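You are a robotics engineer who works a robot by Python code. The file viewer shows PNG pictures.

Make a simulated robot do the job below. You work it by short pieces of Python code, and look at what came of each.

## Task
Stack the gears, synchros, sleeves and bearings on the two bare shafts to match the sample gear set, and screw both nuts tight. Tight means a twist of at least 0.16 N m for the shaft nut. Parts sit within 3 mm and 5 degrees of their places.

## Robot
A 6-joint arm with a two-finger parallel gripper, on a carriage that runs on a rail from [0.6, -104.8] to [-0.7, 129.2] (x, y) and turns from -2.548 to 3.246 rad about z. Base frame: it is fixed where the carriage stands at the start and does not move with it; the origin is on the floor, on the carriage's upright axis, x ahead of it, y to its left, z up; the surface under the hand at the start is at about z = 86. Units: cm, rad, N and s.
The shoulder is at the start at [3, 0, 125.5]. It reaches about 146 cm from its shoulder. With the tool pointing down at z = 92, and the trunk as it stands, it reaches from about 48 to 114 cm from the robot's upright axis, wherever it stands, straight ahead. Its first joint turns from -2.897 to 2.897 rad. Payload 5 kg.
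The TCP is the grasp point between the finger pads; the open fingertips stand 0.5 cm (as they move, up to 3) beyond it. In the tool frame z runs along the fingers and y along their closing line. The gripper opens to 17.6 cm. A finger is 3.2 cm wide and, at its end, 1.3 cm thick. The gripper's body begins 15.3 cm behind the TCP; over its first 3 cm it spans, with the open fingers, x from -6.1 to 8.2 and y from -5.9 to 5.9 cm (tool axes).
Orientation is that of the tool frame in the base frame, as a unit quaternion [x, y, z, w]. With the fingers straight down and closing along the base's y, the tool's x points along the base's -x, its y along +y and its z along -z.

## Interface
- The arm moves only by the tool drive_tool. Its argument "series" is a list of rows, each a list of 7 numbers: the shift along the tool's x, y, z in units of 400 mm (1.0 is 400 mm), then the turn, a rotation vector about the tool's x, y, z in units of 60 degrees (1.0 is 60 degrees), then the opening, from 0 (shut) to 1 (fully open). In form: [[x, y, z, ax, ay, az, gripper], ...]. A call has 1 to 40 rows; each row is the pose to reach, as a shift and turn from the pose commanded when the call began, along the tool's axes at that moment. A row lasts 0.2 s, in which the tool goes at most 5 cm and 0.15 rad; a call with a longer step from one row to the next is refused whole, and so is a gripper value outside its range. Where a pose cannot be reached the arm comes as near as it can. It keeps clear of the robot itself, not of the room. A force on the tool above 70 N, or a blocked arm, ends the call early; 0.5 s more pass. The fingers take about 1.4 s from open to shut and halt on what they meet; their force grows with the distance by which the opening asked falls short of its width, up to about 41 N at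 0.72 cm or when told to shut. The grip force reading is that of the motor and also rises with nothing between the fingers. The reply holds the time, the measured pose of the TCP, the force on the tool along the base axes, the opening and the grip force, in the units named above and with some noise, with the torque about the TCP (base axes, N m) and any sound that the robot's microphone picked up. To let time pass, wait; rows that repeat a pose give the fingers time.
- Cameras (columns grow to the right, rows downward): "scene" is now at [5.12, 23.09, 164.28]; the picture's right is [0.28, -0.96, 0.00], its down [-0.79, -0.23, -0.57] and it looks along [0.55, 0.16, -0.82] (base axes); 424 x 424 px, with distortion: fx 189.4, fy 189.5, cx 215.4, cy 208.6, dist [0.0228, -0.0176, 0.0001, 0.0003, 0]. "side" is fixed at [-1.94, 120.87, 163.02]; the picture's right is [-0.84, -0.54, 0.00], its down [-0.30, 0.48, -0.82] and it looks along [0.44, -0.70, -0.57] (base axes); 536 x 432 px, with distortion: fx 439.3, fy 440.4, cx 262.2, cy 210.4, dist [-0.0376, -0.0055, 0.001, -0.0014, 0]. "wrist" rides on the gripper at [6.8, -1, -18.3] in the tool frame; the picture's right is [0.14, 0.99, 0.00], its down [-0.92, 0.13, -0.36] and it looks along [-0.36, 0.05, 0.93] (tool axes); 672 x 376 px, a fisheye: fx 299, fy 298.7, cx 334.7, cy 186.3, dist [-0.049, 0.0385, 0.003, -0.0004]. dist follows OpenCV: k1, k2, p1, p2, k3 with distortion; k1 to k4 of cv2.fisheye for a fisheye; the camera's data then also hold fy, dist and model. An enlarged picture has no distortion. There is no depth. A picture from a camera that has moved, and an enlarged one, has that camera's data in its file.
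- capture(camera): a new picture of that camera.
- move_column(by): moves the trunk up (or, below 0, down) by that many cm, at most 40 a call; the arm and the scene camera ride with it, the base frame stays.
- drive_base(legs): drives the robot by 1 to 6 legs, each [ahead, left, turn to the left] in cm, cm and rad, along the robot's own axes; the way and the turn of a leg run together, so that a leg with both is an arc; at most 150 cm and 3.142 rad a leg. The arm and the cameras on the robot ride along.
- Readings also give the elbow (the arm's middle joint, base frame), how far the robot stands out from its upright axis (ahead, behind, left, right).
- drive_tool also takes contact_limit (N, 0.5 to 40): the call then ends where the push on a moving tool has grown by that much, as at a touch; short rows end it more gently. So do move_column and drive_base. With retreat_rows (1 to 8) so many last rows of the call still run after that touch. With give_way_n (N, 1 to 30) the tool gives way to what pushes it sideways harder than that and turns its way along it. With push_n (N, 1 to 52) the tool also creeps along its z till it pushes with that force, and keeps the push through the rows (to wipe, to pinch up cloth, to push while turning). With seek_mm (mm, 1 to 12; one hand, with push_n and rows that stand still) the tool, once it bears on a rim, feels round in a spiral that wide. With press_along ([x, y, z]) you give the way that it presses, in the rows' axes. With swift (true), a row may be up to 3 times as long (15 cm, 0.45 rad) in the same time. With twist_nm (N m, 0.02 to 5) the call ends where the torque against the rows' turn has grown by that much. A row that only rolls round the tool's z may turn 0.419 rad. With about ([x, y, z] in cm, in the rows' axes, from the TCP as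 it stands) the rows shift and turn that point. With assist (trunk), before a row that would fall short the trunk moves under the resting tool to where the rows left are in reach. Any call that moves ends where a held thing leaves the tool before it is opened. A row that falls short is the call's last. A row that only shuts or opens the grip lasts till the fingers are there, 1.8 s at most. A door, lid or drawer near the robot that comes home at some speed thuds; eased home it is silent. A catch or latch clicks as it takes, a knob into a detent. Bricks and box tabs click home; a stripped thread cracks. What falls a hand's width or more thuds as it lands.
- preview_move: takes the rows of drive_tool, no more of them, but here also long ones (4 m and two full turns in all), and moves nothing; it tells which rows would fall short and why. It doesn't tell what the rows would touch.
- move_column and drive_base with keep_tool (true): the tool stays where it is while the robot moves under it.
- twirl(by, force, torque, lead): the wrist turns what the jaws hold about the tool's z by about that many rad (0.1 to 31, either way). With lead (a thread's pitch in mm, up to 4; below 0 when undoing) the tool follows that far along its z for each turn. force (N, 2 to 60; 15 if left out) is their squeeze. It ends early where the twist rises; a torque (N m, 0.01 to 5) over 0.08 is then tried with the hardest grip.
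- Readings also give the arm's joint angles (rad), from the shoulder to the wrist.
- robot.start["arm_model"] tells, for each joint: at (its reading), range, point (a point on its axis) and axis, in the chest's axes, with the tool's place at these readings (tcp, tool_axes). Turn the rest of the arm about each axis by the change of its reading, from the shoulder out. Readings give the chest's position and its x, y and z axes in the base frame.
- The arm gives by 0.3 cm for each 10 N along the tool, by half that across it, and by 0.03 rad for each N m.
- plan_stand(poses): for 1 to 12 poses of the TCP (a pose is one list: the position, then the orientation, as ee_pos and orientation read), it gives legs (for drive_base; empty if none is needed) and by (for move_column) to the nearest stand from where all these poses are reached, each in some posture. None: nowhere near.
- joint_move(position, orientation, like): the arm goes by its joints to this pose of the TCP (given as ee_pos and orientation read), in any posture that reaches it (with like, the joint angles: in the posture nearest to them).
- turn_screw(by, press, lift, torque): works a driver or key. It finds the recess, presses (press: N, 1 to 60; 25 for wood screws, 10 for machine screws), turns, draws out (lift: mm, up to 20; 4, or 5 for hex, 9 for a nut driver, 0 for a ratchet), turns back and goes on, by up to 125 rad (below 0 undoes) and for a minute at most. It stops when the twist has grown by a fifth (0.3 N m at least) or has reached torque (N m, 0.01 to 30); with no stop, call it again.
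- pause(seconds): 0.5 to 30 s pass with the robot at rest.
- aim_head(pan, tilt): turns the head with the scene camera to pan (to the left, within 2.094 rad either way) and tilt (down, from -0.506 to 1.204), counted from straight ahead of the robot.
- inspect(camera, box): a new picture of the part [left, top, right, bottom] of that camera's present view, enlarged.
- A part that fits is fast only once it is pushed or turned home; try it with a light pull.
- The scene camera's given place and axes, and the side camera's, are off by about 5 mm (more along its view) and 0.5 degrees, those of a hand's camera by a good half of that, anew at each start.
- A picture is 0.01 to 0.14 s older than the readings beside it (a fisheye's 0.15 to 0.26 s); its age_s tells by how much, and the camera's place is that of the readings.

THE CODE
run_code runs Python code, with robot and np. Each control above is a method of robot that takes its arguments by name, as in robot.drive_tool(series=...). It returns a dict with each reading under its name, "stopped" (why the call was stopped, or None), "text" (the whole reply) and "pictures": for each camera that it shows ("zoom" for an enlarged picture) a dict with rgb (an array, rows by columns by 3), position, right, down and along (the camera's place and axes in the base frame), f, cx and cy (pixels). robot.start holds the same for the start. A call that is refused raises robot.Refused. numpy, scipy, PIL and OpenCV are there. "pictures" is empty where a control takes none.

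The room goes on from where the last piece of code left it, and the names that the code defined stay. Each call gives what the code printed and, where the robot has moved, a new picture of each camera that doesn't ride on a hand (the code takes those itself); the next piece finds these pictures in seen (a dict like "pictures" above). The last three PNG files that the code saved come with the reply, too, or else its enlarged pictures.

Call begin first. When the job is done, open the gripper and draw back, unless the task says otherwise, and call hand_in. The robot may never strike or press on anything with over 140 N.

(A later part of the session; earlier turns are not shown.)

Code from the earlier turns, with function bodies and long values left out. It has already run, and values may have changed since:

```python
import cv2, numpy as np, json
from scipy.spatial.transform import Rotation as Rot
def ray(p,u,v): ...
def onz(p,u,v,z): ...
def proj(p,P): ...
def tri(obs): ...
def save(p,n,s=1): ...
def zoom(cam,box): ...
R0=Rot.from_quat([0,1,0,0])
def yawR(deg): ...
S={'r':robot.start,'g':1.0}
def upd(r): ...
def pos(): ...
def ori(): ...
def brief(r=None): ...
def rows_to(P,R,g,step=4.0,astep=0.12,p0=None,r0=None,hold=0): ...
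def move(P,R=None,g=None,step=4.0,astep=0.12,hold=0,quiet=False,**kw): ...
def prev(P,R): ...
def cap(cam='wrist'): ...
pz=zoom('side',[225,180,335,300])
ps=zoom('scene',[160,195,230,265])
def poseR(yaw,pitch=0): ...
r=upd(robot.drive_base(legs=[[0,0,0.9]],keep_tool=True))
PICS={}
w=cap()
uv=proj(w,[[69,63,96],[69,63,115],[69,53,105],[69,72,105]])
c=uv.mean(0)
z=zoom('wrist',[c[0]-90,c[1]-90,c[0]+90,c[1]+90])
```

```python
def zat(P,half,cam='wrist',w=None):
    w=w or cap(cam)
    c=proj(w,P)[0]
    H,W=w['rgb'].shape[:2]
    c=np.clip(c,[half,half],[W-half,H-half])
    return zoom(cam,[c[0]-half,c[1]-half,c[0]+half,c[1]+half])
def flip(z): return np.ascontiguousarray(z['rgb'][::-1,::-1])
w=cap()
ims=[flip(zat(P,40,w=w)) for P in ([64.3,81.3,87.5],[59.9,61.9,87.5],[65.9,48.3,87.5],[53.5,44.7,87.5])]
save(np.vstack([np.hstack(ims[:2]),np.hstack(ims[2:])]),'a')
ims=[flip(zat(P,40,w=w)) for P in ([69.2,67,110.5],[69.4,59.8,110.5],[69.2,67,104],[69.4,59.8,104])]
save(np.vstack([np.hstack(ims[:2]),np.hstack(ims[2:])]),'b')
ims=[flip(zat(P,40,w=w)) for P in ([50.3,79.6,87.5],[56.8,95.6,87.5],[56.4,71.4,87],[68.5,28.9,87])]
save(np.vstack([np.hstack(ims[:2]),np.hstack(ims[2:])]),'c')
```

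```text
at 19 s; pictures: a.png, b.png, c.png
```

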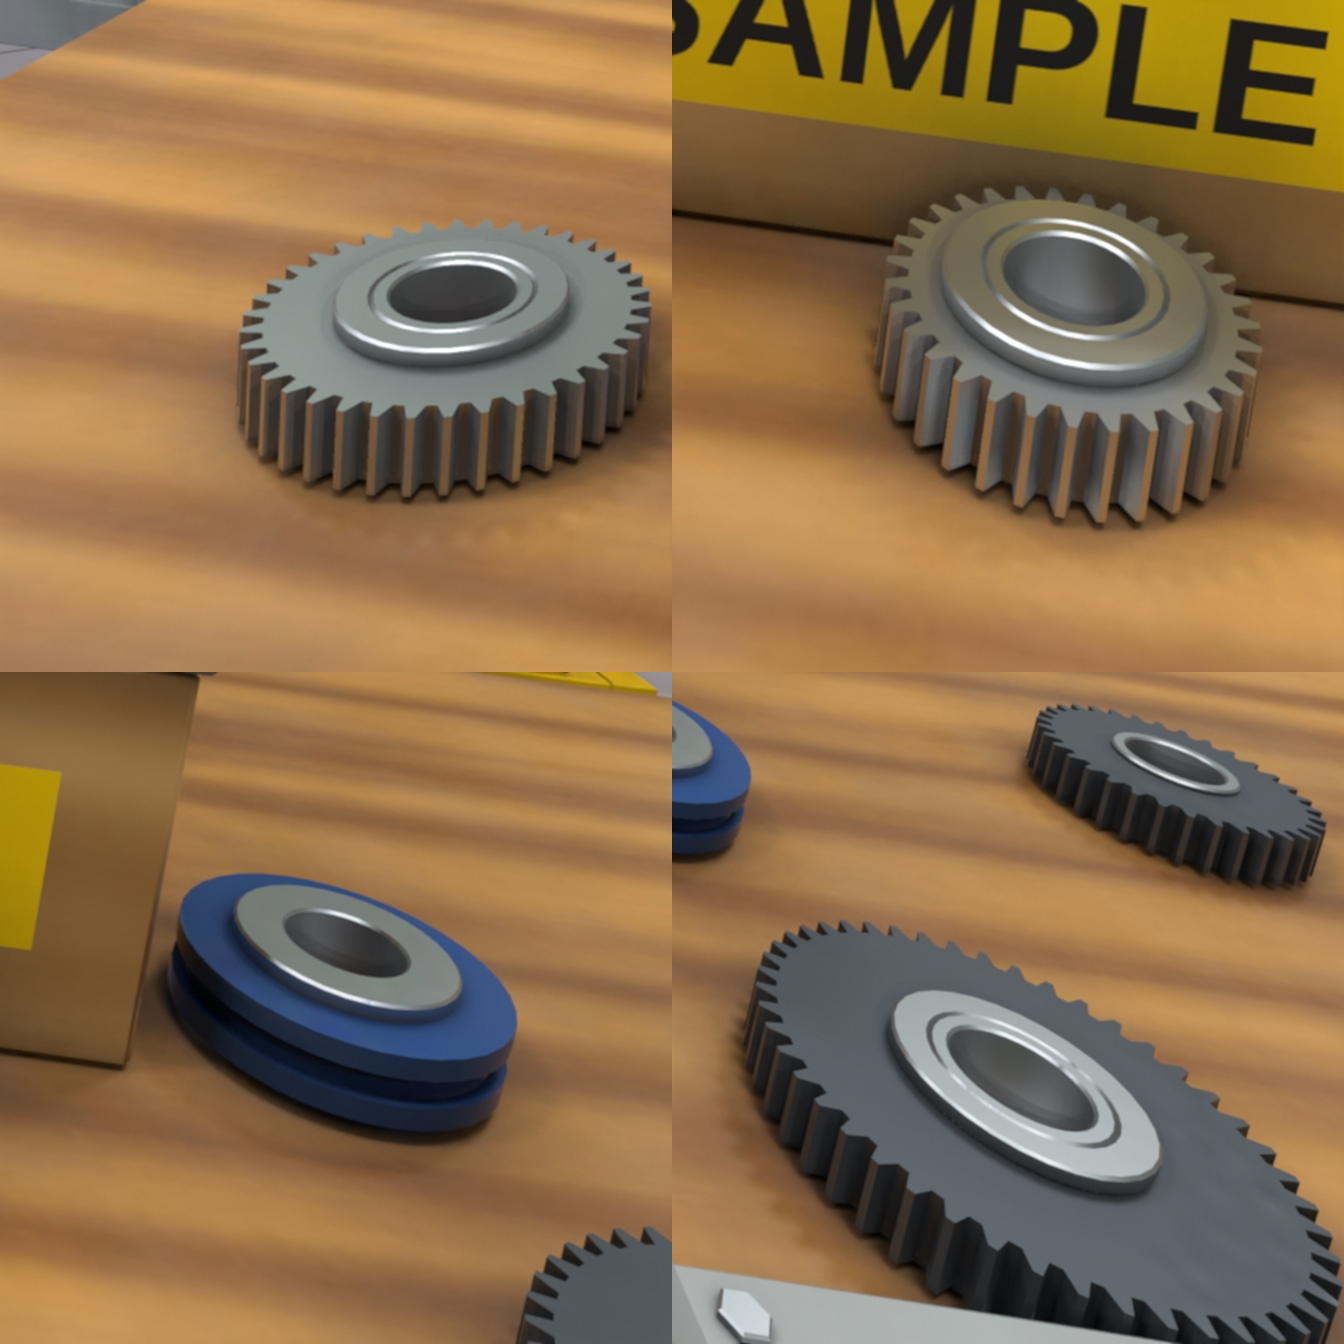

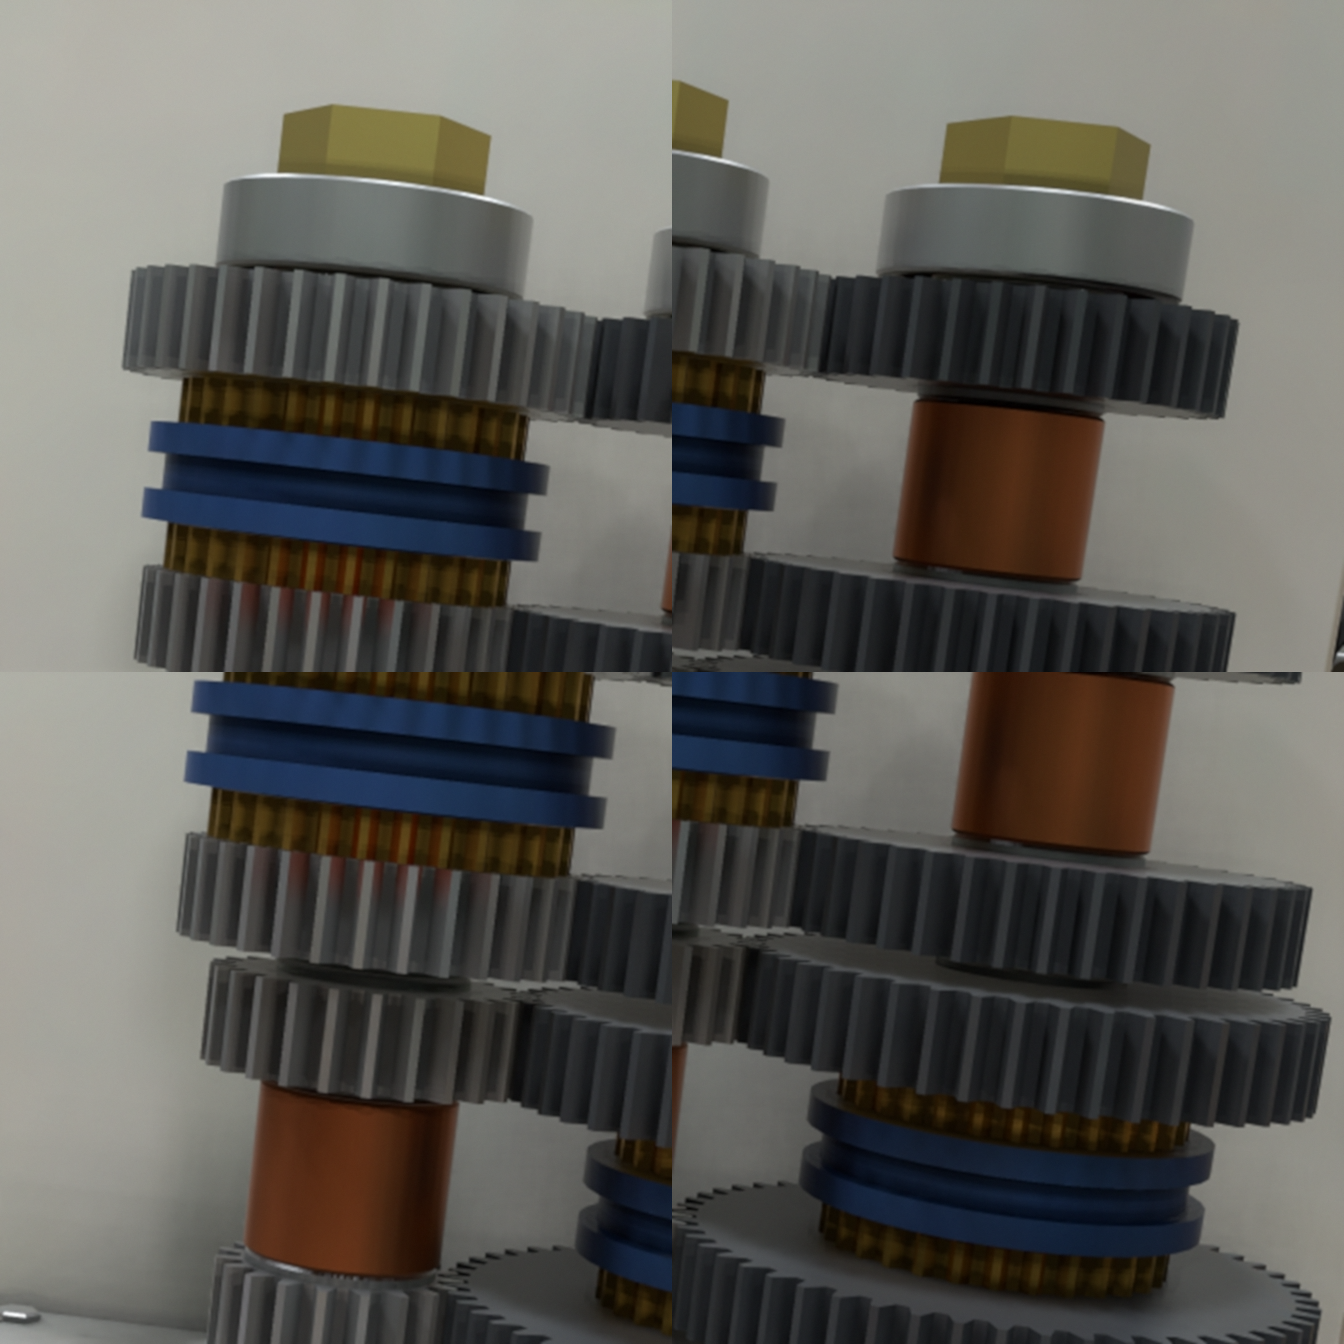

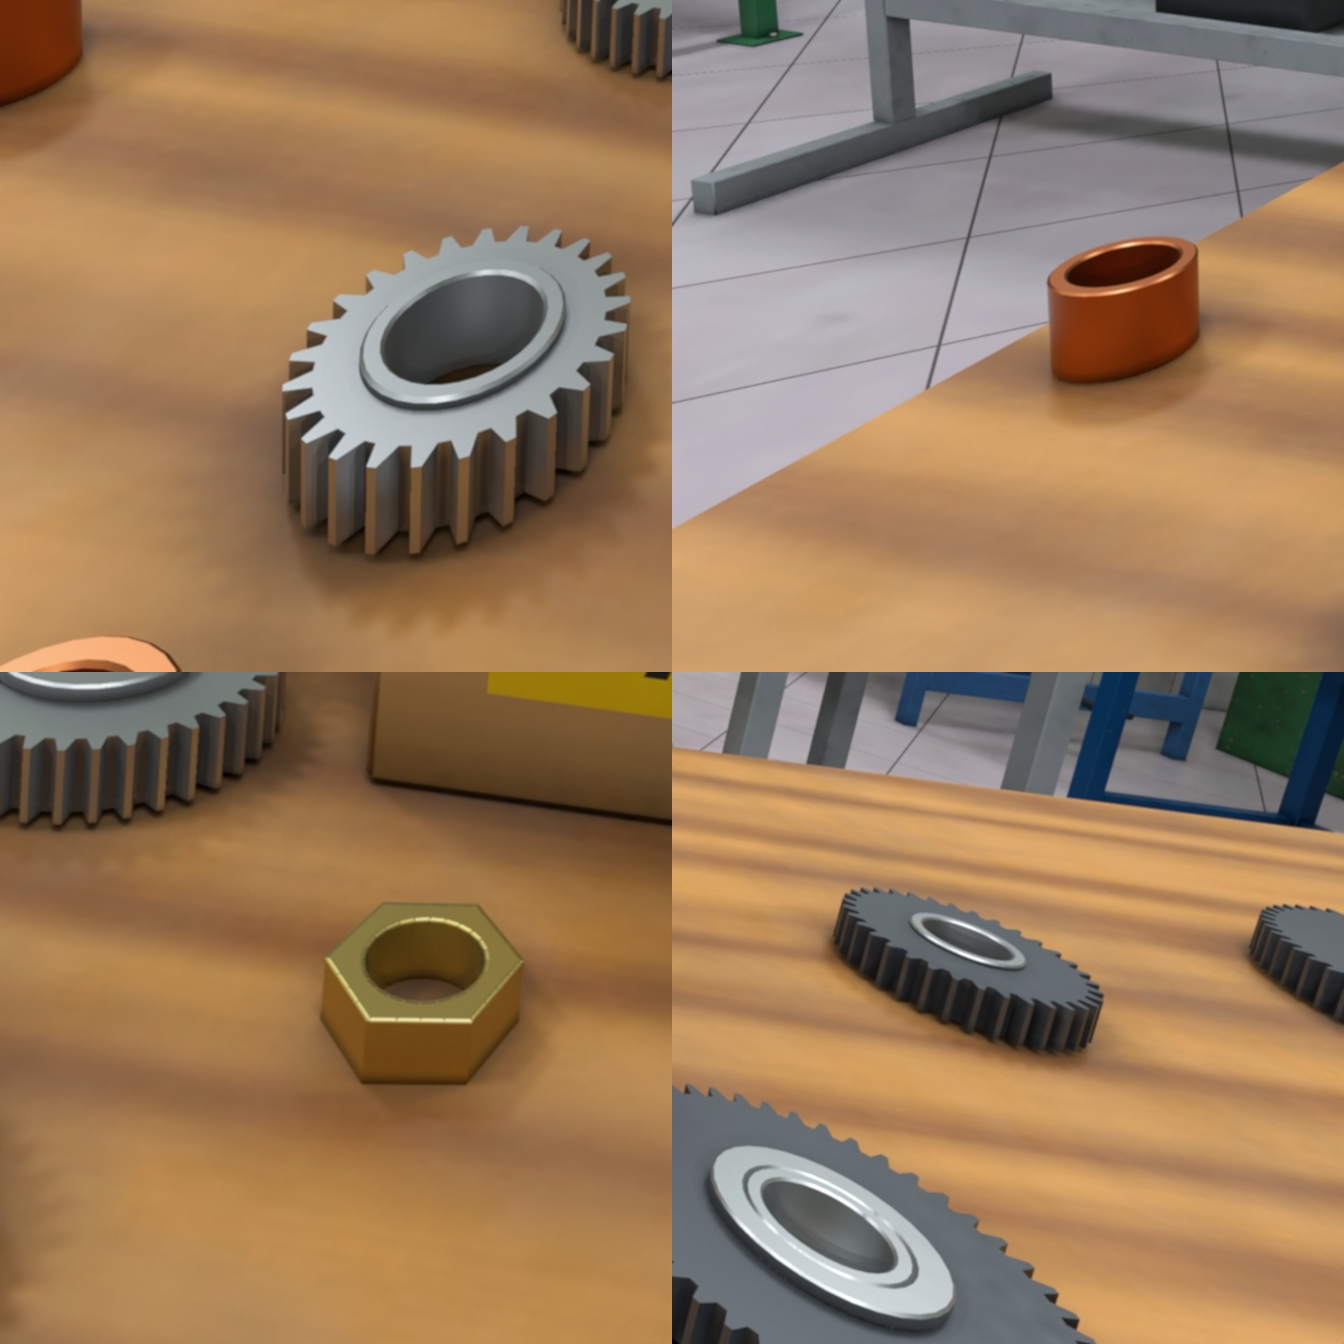

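```python
ims=[]
move([52,64,108.2],poseR(0,60),step=2,hold=3)
w=cap(); print(w['position'])
zs=[zat(P,28,w=w) for P in ([69.2,67,111],[69.4,59.8,111])]; PICS['lvl111']=zs
ims+= [flip(z) for z in zs]
move([52,64,100.4],poseR(0,60),step=2,hold=3)
w=cap(); print(w['position'])
zs=[zat(P,28,w=w) for P in ([69.2,67,103.5],[69.4,59.8,103.5])]; PICS['lvl103']=zs
ims+= [flip(z) for z in zs]
save(np.vstack([np.hstack(ims[:2]),np.hstack(ims[2:])]),'b')
save(flip(w),'a',1.5)
z=zat([69.3,63,105],90,w=w); PICS['sampleSide2']=z; save(flip(z),'c',1.7)
```

```text
t 20.3 p [ 52.1   63.98 108.32] rpy [ -0.43 -59.84   0.51] F [0.2, -0.6, 0.3] T [-0.03, 0.01, -0.01] w 17.59 gf 0.0 stop None
[ 32.69  63.04 111.57]
t 21.8 p [ 51.88  64.09 100.45] rpy [  0.43 -60.16  -0.51] F [-0.8, -0.4, -0.5] T [0.0, -0.01, 0.02] w 17.59 gf 0.1 stop None
[ 32.62  63.3  103.54]
at 22 s; pictures: scene, side, b.png, a.png, c.png
```

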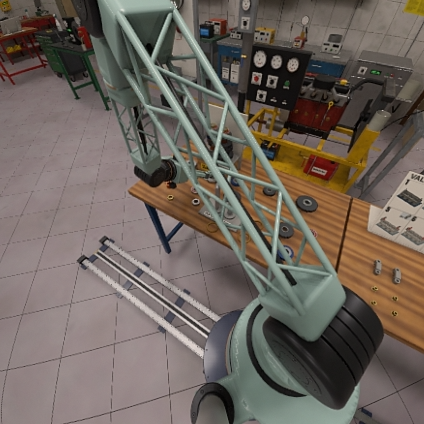

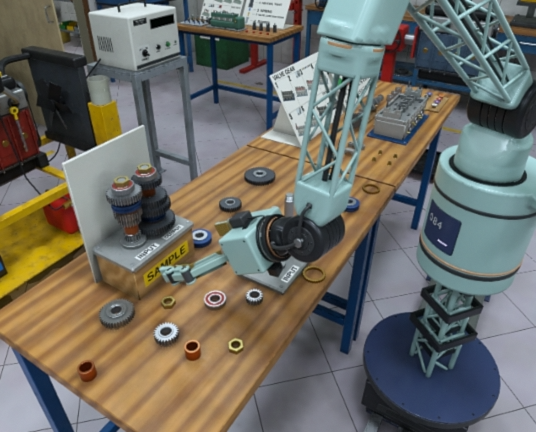

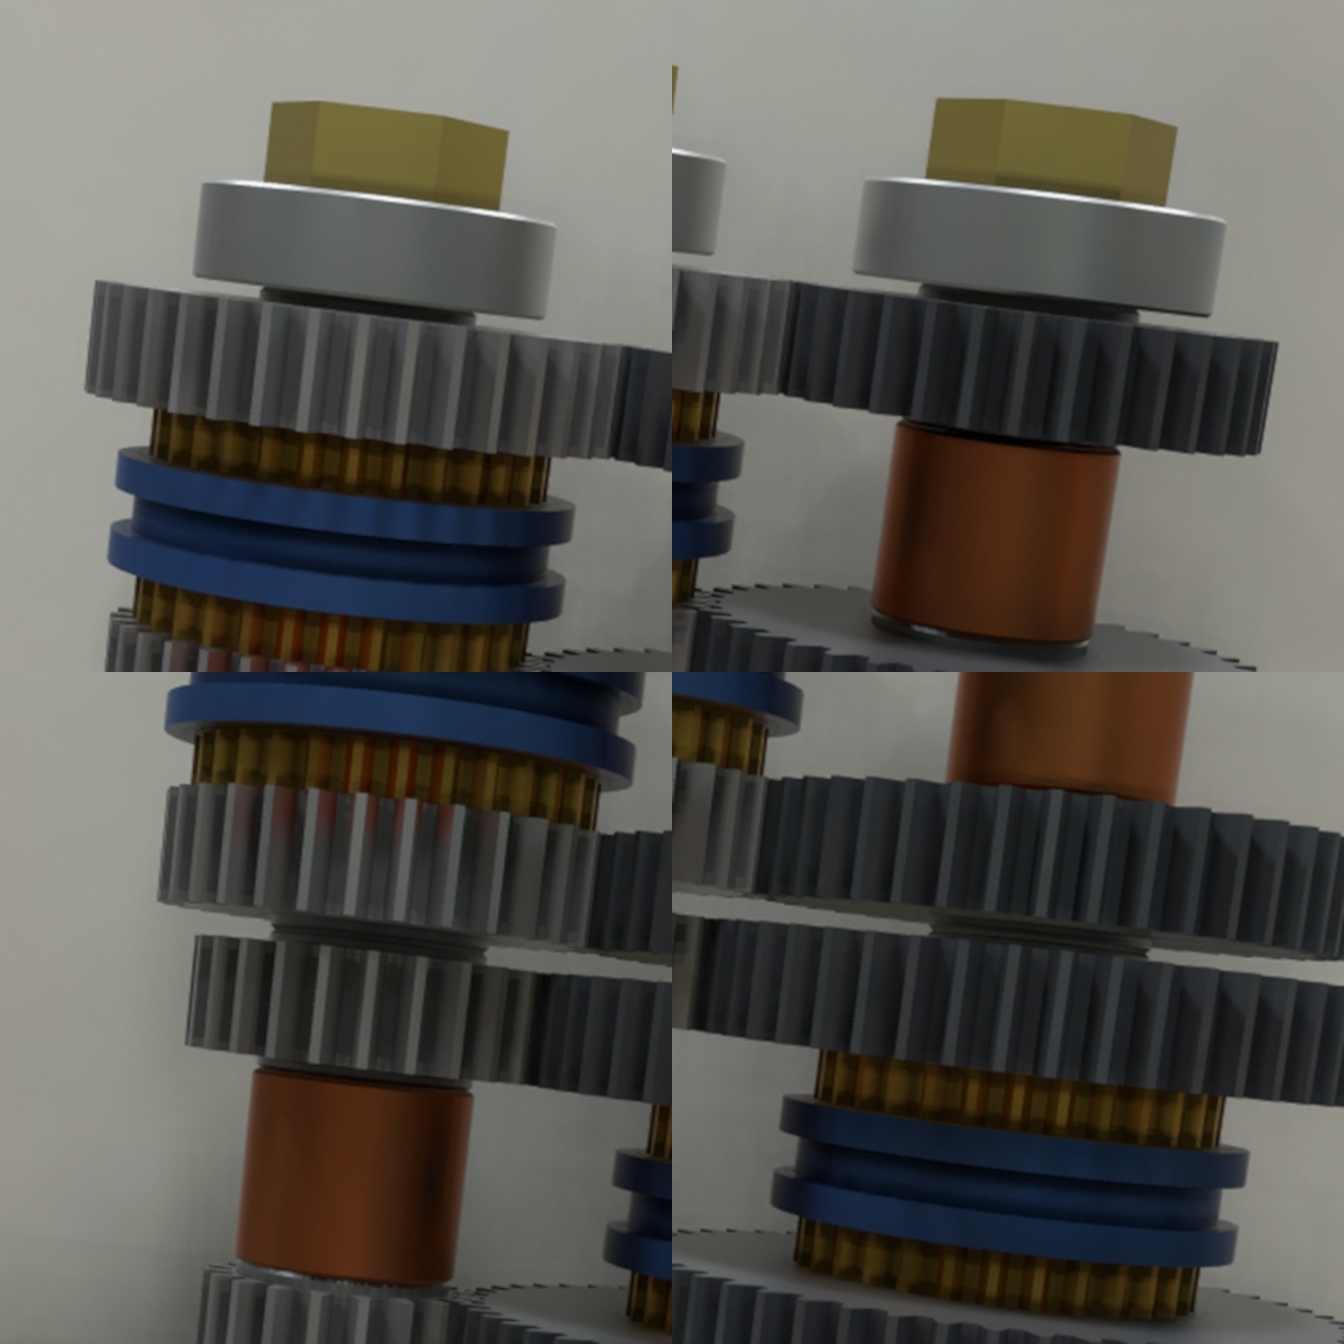

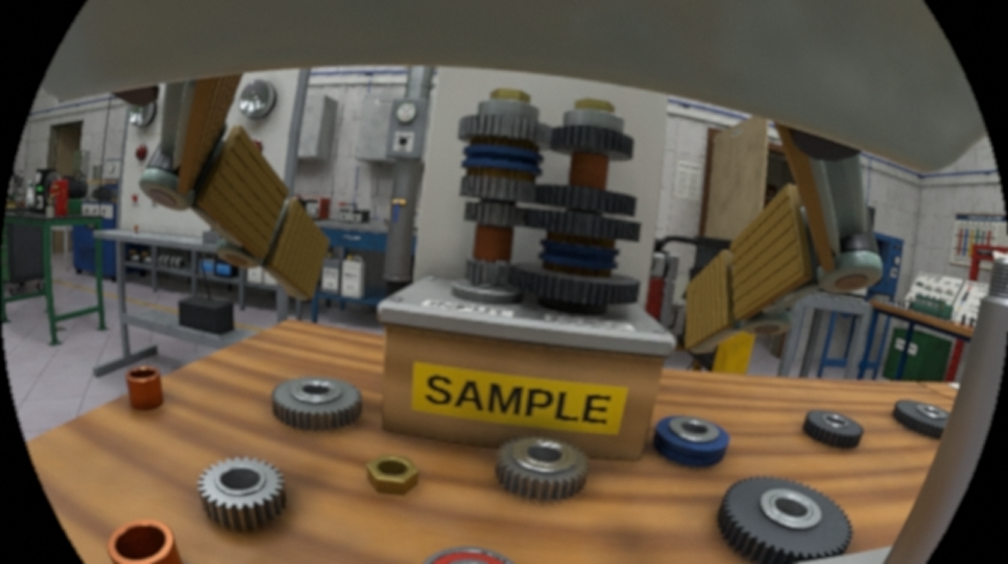

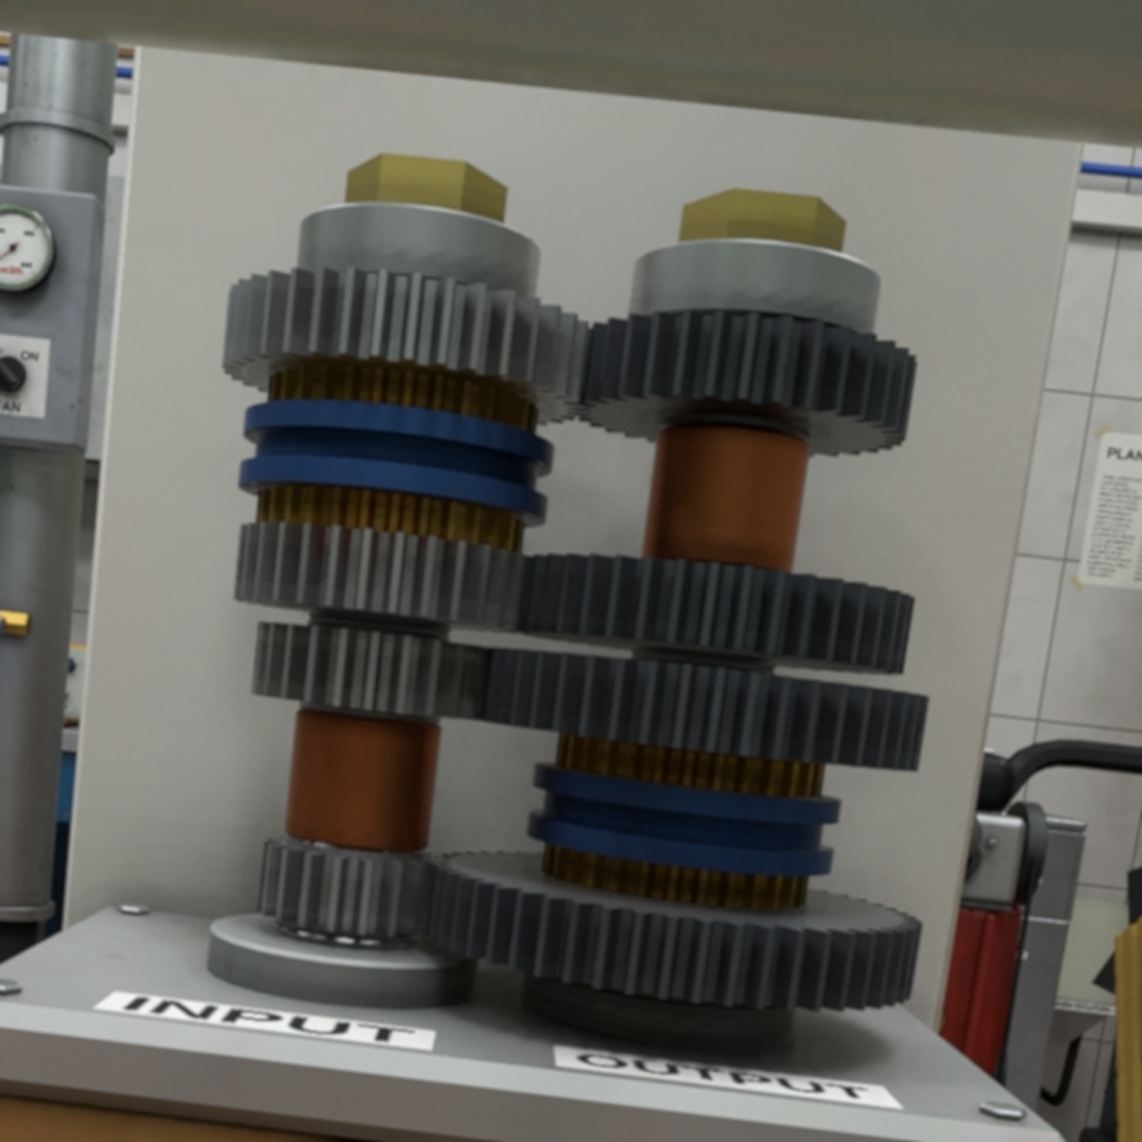

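```python
move([48,66,112],poseR(0,60))
move([46,66,122],poseR(0,0),astep=0.1)
move([44,50,116],poseR(20,0),hold=2)
def raw(d,rv=(0,0,0),n=1,hold=2,**kw):
    rows=[[float(x) for x in list(np.array(d)*k/n/40)+list(np.array(rv)*k/n/(np.pi/3))+[S['g']]] for k in range(1,n+1)]
    return upd(robot.drive_tool(series=rows+[rows[-1]]*hold,**kw))
brief(raw([0,0,0]))
brief(raw([0,0,0]))
for d in ([1,0,0],[-1,0,0],[-1,0,0],[1,0,0],[0,1,0],[0,-1,0],[0,-1,0],[0,1,0],[0,0,1],[0,0,-1],[0,0,-1],[0,0,1]):
    print(d,end=' '); brief(raw(d))
```

```text
t 23.2 p [ 48.15  65.96 111.7 ] rpy [  0.11 -59.84  -0.2 ] F [-1.6, -0.7, 0.5] T [0.04, -0.04, -0.01] w 17.59 gf 0.0 stop None
t 25.9 p [ 46.08  65.92 122.28] rpy [-0.12 -0.23  0.34] F [-1.3, 0.1, -0.6] T [0.03, 0.03, 0.0] w 17.59 gf 0.2 stop None
t 27.5 p [ 43.78  50.09 115.99] rpy [ 0.28  0.3  19.7 ] F [0.2, -1.3, 0.1] T [-0.04, -0.05, 0.01] w 17.59 gf 0.0 stop None
t 28.2 p [ 43.79  50.1  115.96] rpy [ 0.06  0.34 19.58] F [0.2, -0.6, -0.1] T [-0.02, -0.02, 0.03] w 17.59 gf 0.1 stop None
t 28.9 p [ 43.79  50.1  115.96] rpy [ 0.06  0.34 19.58] F [-0.8, -0.8, -0.1] T [0.03, 0.01, -0.03] w 17.59 gf 0.0 stop None
[1, 0, 0] t 29.8 p [ 42.79  49.69 115.85] rpy [-0.05  0.36 19.58] F [-0.1, -0.2, 0.3] T [-0.04, 0.01, 0.01] w 17.59 gf 0.0 stop None
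[-1, 0, 0] t 30.5 p [ 43.82  50.04 115.87] rpy [ 0.06  0.34 19.58] F [-0.9, 1.1, 0.4] T [-0.02, 0.04, -0.02] w 17.59 gf 0.0 stop None
[-1, 0, 0] t 31.2 p [ 44.77  50.41 115.84] rpy [-0.15  0.49 19.58] F [0.6, -0.5, 0.2] T [0.03, -0.01, 0.0] w 17.59 gf 0.1 stop None
[1, 0, 0] t 32.0 p [ 43.74  49.99 115.98] rpy [-0.07  0.25 19.7 ] F [0.3, -0.1, 0.1] T [0.01, -0.03, 0.01] w 17.59 gf 0.0 stop None
[0, 1, 0] t 32.8 p [ 43.38  51.07 115.89] rpy [-0.03  0.47 19.7 ] F [0.4, -0.4, -0.6] T [-0.06, -0.01, 0.01] w 17.59 gf 0.1 stop None
[0, -1, 0] t 33.5 p [ 43.8   50.15 115.96] rpy [ 0.06  0.34 19.7 ] F [0.3, -0.1, -0.2] T [-0.03, 0.02, 0.01] w 17.59 gf 0.1 stop None
[0, -1, 0] t 34.3 p [ 44.09  49.22 115.94] rpy [-0.05  0.36 19.7 ] F [-0.4, -0.4, 0.4] T [0.01, 0.01, 0.0] w 17.59 gf 0.1 stop None
[0, 1, 0] t 34.9 p [ 43.67  50.24 116.02] rpy [-0.28  0.4  19.58] F [0.2, 0.3, 0.5] T [0.05, 0.04, 0.0] w 17.59 gf 0.0 stop None
[0, 0, 1] t 35.7 p [ 43.84  50.25 114.92] rpy [-0.15  0.49 19.58] F [-0.3, 0.2, -0.4] T [-0.04, 0.07, 0.03] w 17.59 gf 0.1 stop None
[0, 0, -1] t 36.4 p [ 43.84  50.3  115.95] rpy [ 0.06  0.34 19.58] F [-0.5, -0.4, -0.4] T [0.02, 0.0, 0.02] w 17.59 gf 0.0 stop None
[0, 0, -1] t 37.2 p [ 43.81  50.17 116.95] rpy [ 0.06  0.34 19.58] F [0.2, -0.1, 0.4] T [0.02, 0.0, 0.0] w 17.59 gf 0.1 stop None
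[0, 0, 1] t 37.9 p [ 43.83  50.09 115.95] rpy [ 0.06  0.34 19.58] F [-0.3, -0.2, 0.3] T [0.02, 0.02, -0.03] w 17.59 gf 0.1 stop None
at 38 s; pictures: scene, side
```

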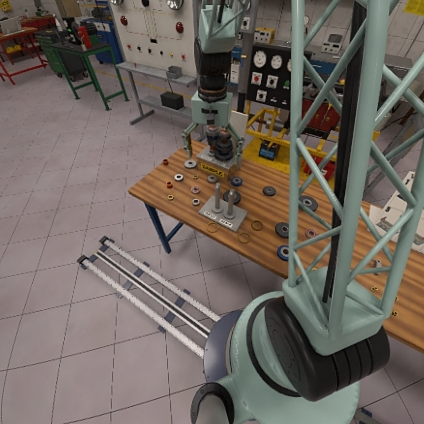

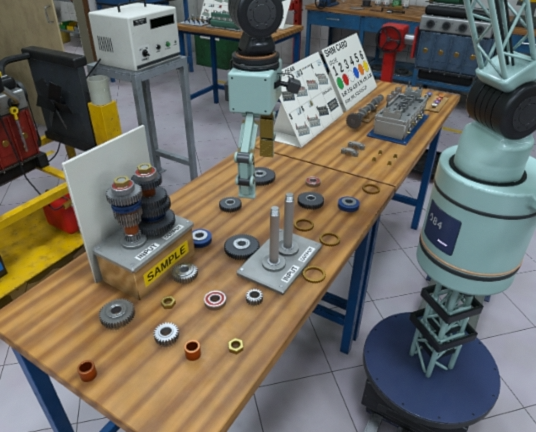

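```python
C={'p':np.array([43.79,50.13,115.94]),'R':Rot.from_euler('xyz',[-0.03,0.37,19.62],degrees=True)*R0}
def anchor(): C['p']=pos(); C['R']=ori()
def path(wps,step=4.0,astep=0.12,hold=1,quiet=False,**kw):
    # wps: list of (P,R,g)
    p0,r0=C['p'],C['R']; rows=[]; pp,rr=p0,r0
    for wp in wps:
        P,R,g=wp[:3]; st=wp[3] if len(wp)>3 else step
        P=pp if P is None else np.array(P,float); R=rr if R is None else R
        if g is not None: S['g']=float(g)
        rv=(rr.inv()*R).as_rotvec()
        a=astep
        if np.linalg.norm(P-pp)<1e-6 and np.linalg.norm(rv[:2])<1e-6 and astep>=0.12: a=0.25
        n=int(max(1,np.ceil(np.linalg.norm(P-pp)/st-1e-6),np.ceil(np.linalg.norm(rv)/a)))
        for k in range(1,n+1):
            Pk=pp+(P-pp)*k/n; Rk=rr*Rot.from_rotvec(rv*k/n)
            rows.append((Pk,Rk,S['g']))
        pp,rr=P,R
    rows+=[rows[-1]]*hold
    while rows:
        p0,r0=C['p'],C['R']; n=0
        while n<min(40,len(rows)) and (r0.inv()*rows[n][1]).magnitude()<2.9: n+=1
        ch,rows=rows[:n],rows[n:]
        ser=[[float(x) for x in list(r0.inv().apply(P-p0)/40)+list((r0.inv()*R).as_rotvec()/(np.pi/3))+[g]] for P,R,g in ch]
        r=upd(robot.drive_tool(series=ser,**kw))
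        C['p'],C['R']=ch[-1][0],ch[-1][1]
        off=np.linalg.norm(pos()-C['p']); aoff=(ori().inv()*C['R']).magnitude()
        if r['stopped'] or off>1.0 or aoff>0.05 or 'short' in r['text']:
            anchor(); brief(r)
            if not r['stopped']: print('OFF',off,aoff,r['text']); raise RuntimeError('fell short')
            if 'contact_limit' not in kw and 'twist_nm' not in kw: raise RuntimeError('stopped '+str(r['stopped']))
            return r
    if not quiet: brief(r)
    return r
def move(P=None,R=None,g=None,**kw): return path([(P,R,g)],**kw)
def prev(P,R):
    r=robot.preview_move(series=rows_to(P,R,S['g'],p0=C['p'],r0=C['R'])[:40]); print(r['text']); return r
F0={}
for n,(a_,b_) in dict(sI=((498,204),(273,164)),sO=((604,106),(493,217)),b1=((259,645),(237,265)),b2=((544,768),(115,524)),b3=((802,461),(635,667)),b4=((539,366),(722,388))).items():
    X,e=tri([(pz,a_[0]/2,a_[1]/2),(ps,b_[0]/2,b_[1]/2)]); F0[n]=X; print(n,X.round(2),np.round(e,2))
CAL=[]
def calview(P,yaw,pitch=0):
    move(P,poseR(yaw,pitch),hold=3); robot.pause(seconds=0.5)
    w=cap(); d={'w':w,'p':pos(),'R':ori(),'z':{}}
    for n,X in F0.items():
        c=proj(w,X)[0]
        if 25<c[0]<647 and 25<c[1]<320: d['z'][n]=zat(X,28,w=w)
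    CAL.append(d); return d
d=calview([42,44,113],90)
save(d['w'],'a',1.5)
save(np.hstack([cv2.resize(z['rgb'],(300,300)) for z in d['z'].values()]),'b')
print([(z['f'],z['rgb'].shape) for z in d['z'].values()])
```

```text
sI [ 41.58  46.9  104.81] [0.11 0.11]
sO [ 41.72  39.62 104.64] [0.11 0.11]
b1 [47.17 53.28 87.73] [0.09 0.09]
b2 [35.53 53.24 87.76] [0.01 0.01]
b3 [35.8  33.39 87.28] [0.03 0.03]
b4 [47.45 33.47 87.23] [0.12 0.12]
t 40.8 p [ 42.04  43.82 112.97] rpy [-0.24 -0.41 90.  ] F [-0.7, 0.4, 0.0] T [-0.01, -0.01, 0.02] w 17.59 gf 0.1 stop None
[(2506.8, (672, 672, 3)), (2506.8, (672, 672, 3)), (2506.8, (672, 672, 3)), (2506.8, (672, 672, 3)), (2506.8, (672, 672, 3)), (2506.8, (672, 672, 3))]
at 41 s; pictures: scene, side, a.png, b.png
```

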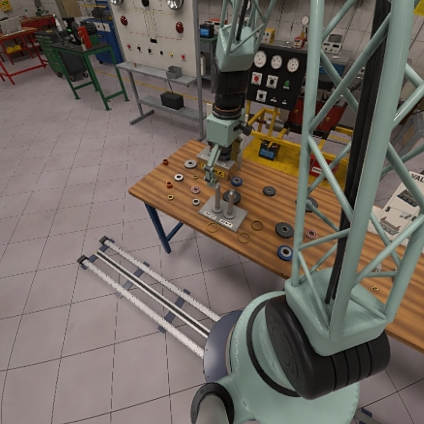

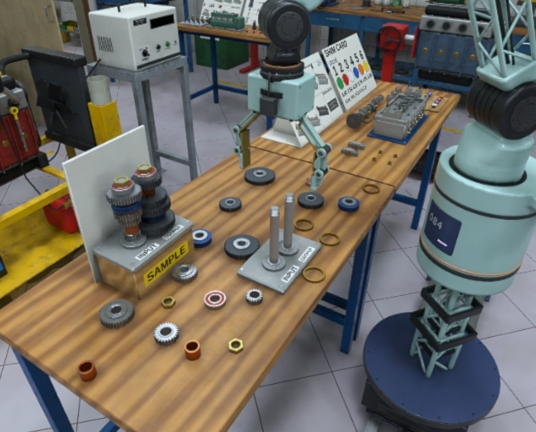

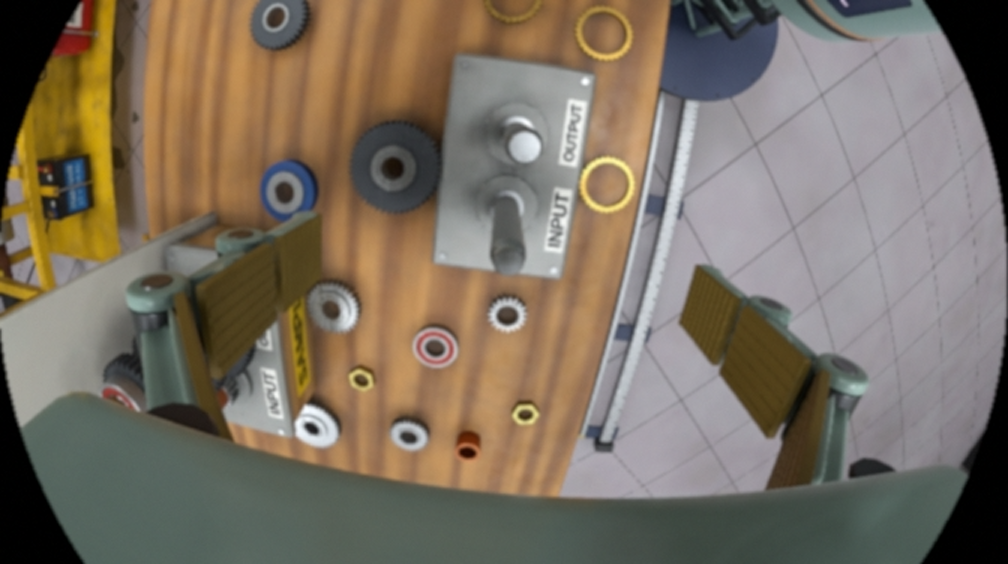

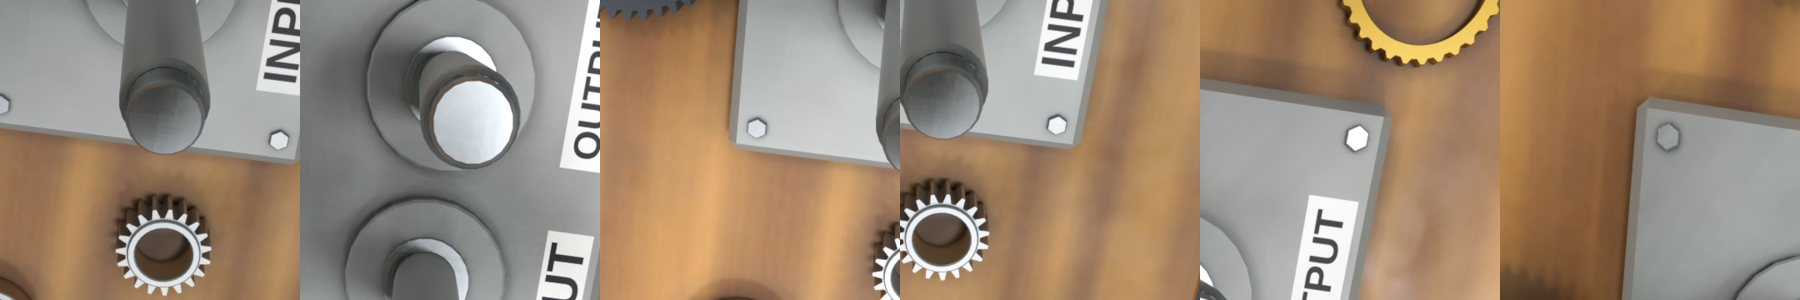

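```python
calview([42,44,113],145)
calview([42,44,113],200)
move(None,yawR(100))
calview([42,44,124],90)
calview([42,44,113],20)
calview([42,44,113],-40)
calview([42,44,113],-90)
calview([42,44,124],-90)
calview([44,44,110],0,25)
CAMCORR={'t':np.zeros(3),'r':np.zeros(3)}
def corr(p):
    # apply wrist-camera mount correction (in camera axes)
    M=np.stack([p['right'],p['down'],p['along']],1)
    U,_,Vt=np.linalg.svd(M); M=U@Vt
    q=dict(p); q['position']=np.array(p['position'])+M@CAMCORR['t']
    M2=M@Rot.from_rotvec(CAMCORR['r']).as_matrix()
    q['right'],q['down'],q['along']=M2.T
    return q
def ortho(p,X,half,n=400):
    g=(np.arange(n)-(n-1)/2)*2*half/n
    # image: up=+x, left=+y
    XX=X[0]-g[:,None]+0*g[None,:]; YY=X[1]-g[None,:]+0*g[:,None]
    uv=proj(p,np.stack([XX.ravel(),YY.ravel(),np.full(n*n,X[2])],1)).astype(np.float32)
    return cv2.remap(p['rgb'],uv[:,0].reshape(n,n),uv[:,1].reshape(n,n),cv2.INTER_CUBIC)
rowsim=[]
for n,X in F0.items():
    rowsim.append(np.hstack([ortho(d['z'][n],X,2.0 if n[0]=='s' else 1.6,180) if n in d['z'] else np.zeros((180,180,3),np.uint8) for d in CAL]))
save(np.vstack(rowsim),'a')
```

```text
t 42.8 p [ 42.12  43.93 112.92] rpy [-2.5000e-01  4.0000e-02  1.4509e+02] F [0.2, -0.1, 0.0] T [0.02, 0.05, 0.03] w 17.59 gf 0.1 stop None
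t 44.8 p [ 42.11  43.93 112.92] rpy [  -0.19    0.27 -159.96] F [-0.2, 0.4, 0.1] T [0.01, 0.0, -0.01] w 17.59 gf 0.1 stop None
t 47.3 p [ 42.16  43.96 112.87] rpy [-1.600e-01  1.000e-02  9.982e+01] F [-0.9, -0.5, -0.1] T [0.0, 0.01, 0.0] w 17.59 gf 0.1 stop None
t 48.6 p [ 42.    43.83 123.86] rpy [-0.   -0.16 90.49] F [-0.4, 0.0, 0.0] T [0.0, 0.07, -0.02] w 17.59 gf 0.0 stop None
t 52.0 p [ 42.1   43.94 113.01] rpy [ 0.09 -0.13 19.92] F [0.5, 0.1, -0.1] T [-0.04, 0.02, 0.01] w 17.59 gf 0.1 stop None
t 54.2 p [ 42.07  43.99 113.02] rpy [  0.22   0.08 -39.88] F [-0.5, 0.3, 0.9] T [0.01, -0.01, -0.03] w 17.59 gf 0.0 stop None
t 56.3 p [ 41.98  43.97 112.95] rpy [  0.16   0.16 -89.84] F [-0.8, -0.1, 0.9] T [0.03, -0.02, 0.0] w 17.59 gf 0.1 stop None
t 58.1 p [ 42.24  43.79 124.01] rpy [  0.16   0.16 -89.84] F [0.1, 0.3, 0.2] T [0.03, -0.02, 0.0] w 17.59 gf 0.0 stop None
t 62.1 p [ 43.98  43.88 110.02] rpy [  0.07 -25.29   0.22] F [0.0, 0.0, 0.0] T [-0.01, 0.01, -0.01] w 17.59 gf 0.0 stop None
at 63 s; pictures: scene, side, a.png
```

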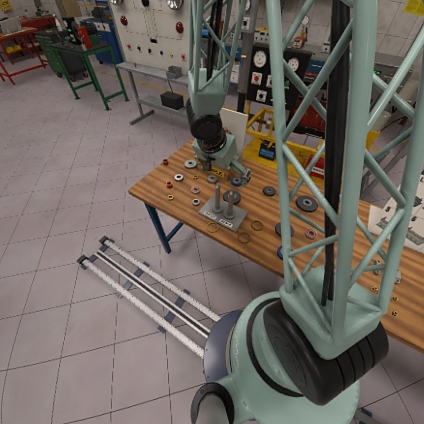

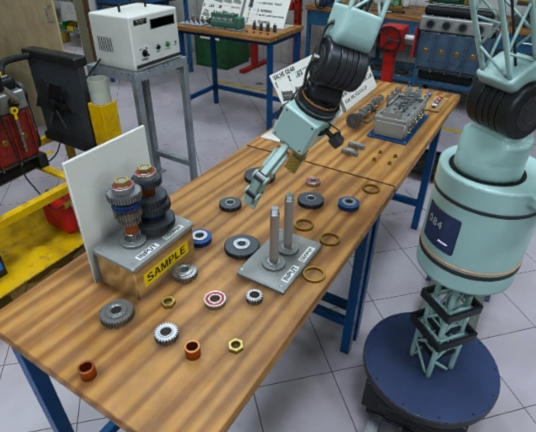

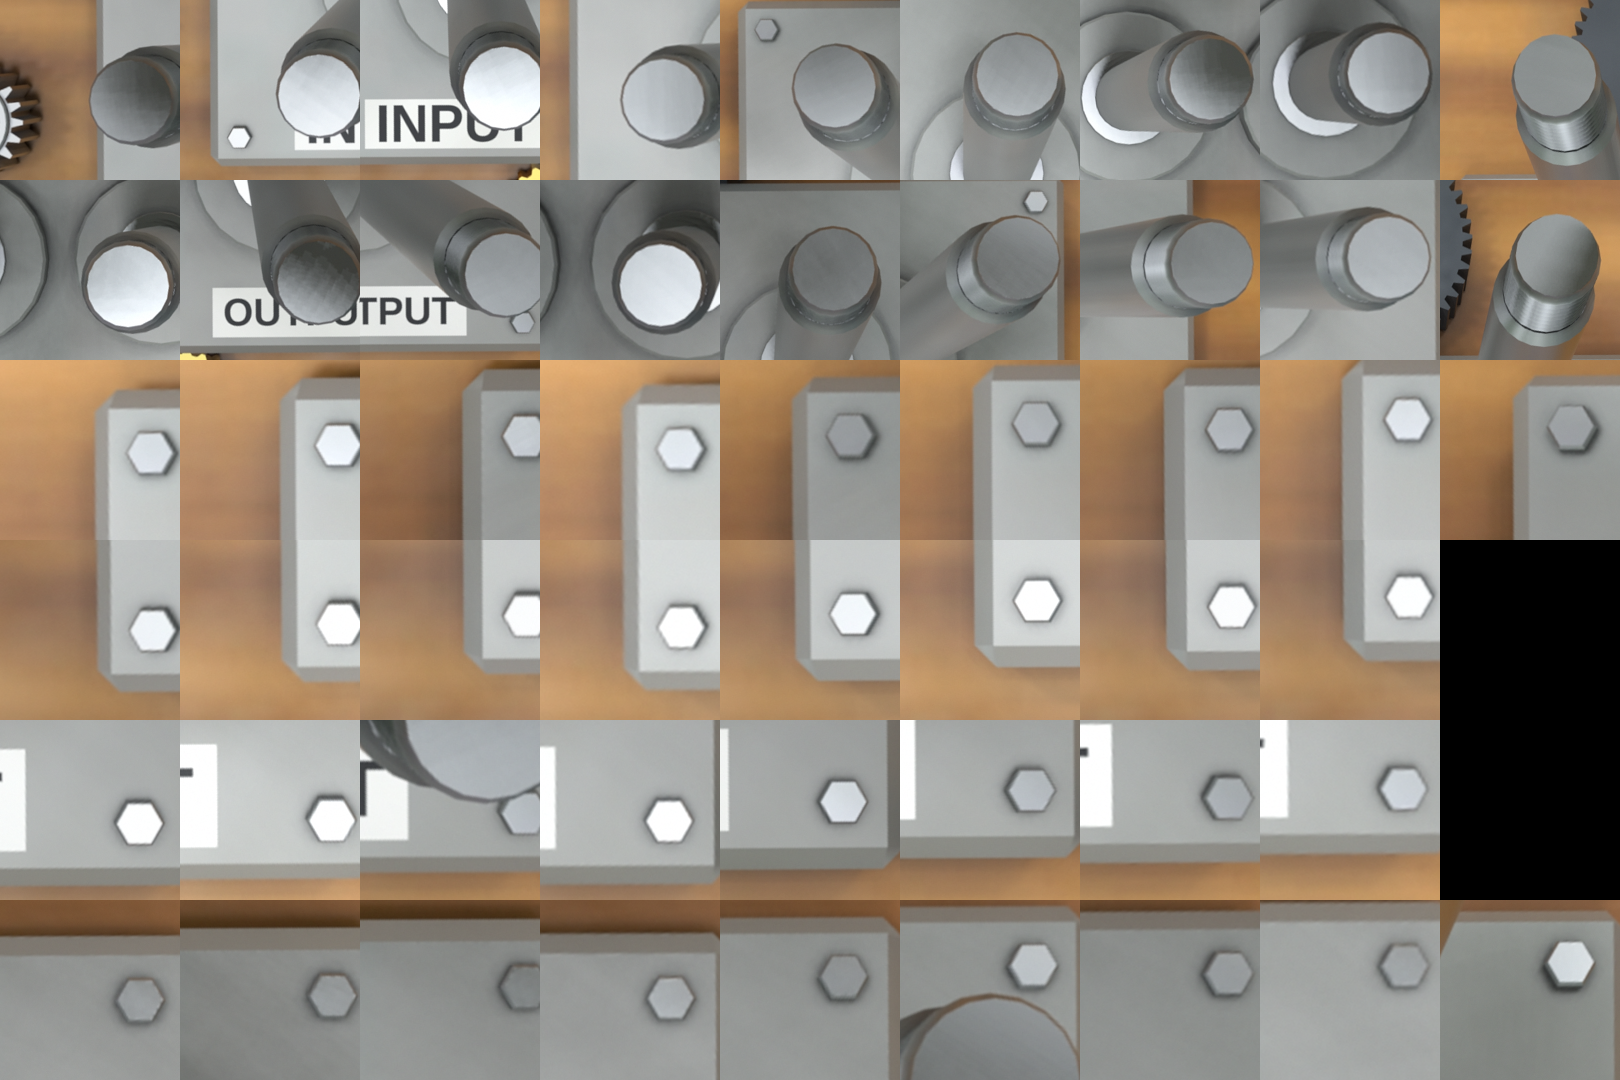

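```python
from scipy.optimize import least_squares
H=dict(sI=[(132,100),(318,95),(503,87),(662,99),(833,85),(1017,73),(1211,78),(1388,73),(1554,76)],
sO=[(127,286),(316,281),(506,274),(660,285),(833,267),(1016,258),(1211,263),(1388,256),(1557,256)],
b1=[(150,453),(338,445),(525,436),(680,448),(851,435),(1036,423),(1229,429),(1408,419),(1572,427)],
b2=[(153,630),(340,623),(526,615),(681,626),(853,613),(1037,600),(1231,606),(1409,597),None],
b3=[(139,823),(331,819),(522,813),(669,820),(843,801),(1030,790),(1228,798),(1403,789),None],
b4=[(140,1000),(332,996),(522,987),(670,998),(843,977),(1033,965),(1227,973),(1404,965),(1569,963)])
OBS=[]
for i,(n,X) in enumerate(F0.items()):
    half=2.0 if n[0]=='s' else 1.6
    for j,h in enumerate(H[n]):
        if h is None: continue
        du=(h[0]-j*180-89.5)*2*half/180; dv=(h[1]-i*180-89.5)*2*half/180
        z=CAL[j]['z'][n]; OBS.append((i,j,z,proj(z,X+np.array([-dv,-du,0]))[0]))
def res(x):
    CAMCORR['t']=x[:3]; CAMCORR['r']=x[3:6]; Xs=x[6:].reshape(-1,3); out=[]
    for i,j,z,uv in OBS:
        q=corr(z); out.append((proj(q,Xs[i])[0]-uv)/z['f']*np.linalg.norm(Xs[i]-q['position']))
    return np.concatenate(out+[x[:3]*0.05,x[3:6]*3])
sol=least_squares(res,np.r_[np.zeros(6),np.array(list(F0.values())).ravel()])
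e=res(sol.x)[:-6].reshape(-1,2)
print(sol.x[:3].round(3),np.degrees(sol.x[3:6]).round(3),e.std())
F1={n:X for n,X in zip(F0,sol.x[6:].reshape(-1,3))}
for n in F1: print(n,F1[n].round(3))
for j in range(9): print(j,np.array([e[k] for k,o in enumerate(OBS) if o[1]==j]).round(2).tolist())
```

```text
[-0.29   0.075 -0.17 ] [0.086 0.025 0.081] 0.060856075612234224
sI [ 41.651  46.028 105.248]
sO [ 41.681  38.855 105.251]
b1 [47.395 52.222 88.056]
b2 [35.842 52.176 88.086]
b3 [35.935 32.664 88.144]
b4 [47.476 32.701 88.078]
0 [[-0.04, 0.15], [-0.05, 0.1], [-0.04, 0.09], [-0.04, 0.12], [-0.03, 0.12], [-0.04, 0.12]]
1 [[-0.01, 0.03], [0.01, 0.04], [0.02, 0.03], [0.0, 0.03], [-0.0, 0.05], [-0.01, 0.04]]
2 [[-0.02, -0.07], [-0.05, -0.1], [-0.03, -0.08], [-0.02, -0.08], [-0.01, -0.1], [-0.01, -0.08]]
3 [[0.01, -0.07], [-0.02, -0.06], [0.06, -0.06], [0.05, -0.07], [0.02, -0.06], [0.02, -0.06]]
4 [[0.01, -0.08], [0.04, -0.1], [0.02, -0.07], [0.03, -0.07], [0.03, -0.09], [-0.0, -0.08]]
5 [[-0.08, -0.03], [-0.1, 0.03], [-0.03, -0.02], [-0.05, -0.03], [-0.07, 0.02], [-0.04, -0.01]]
6 [[0.1, 0.0], [0.11, 0.04], [0.14, 0.03], [0.14, 0.02], [0.13, 0.03], [0.11, 0.05]]
7 [[-0.03, 0.06], [-0.06, 0.05], [-0.06, 0.05], [-0.04, 0.06], [-0.03, 0.06], [-0.06, 0.05]]
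8 [[-0.0, 0.0], [0.04, 0.01], [0.0, -0.01], [0.0, -0.0]]
at 63 s; pictures: none, as the robot has not moved
```

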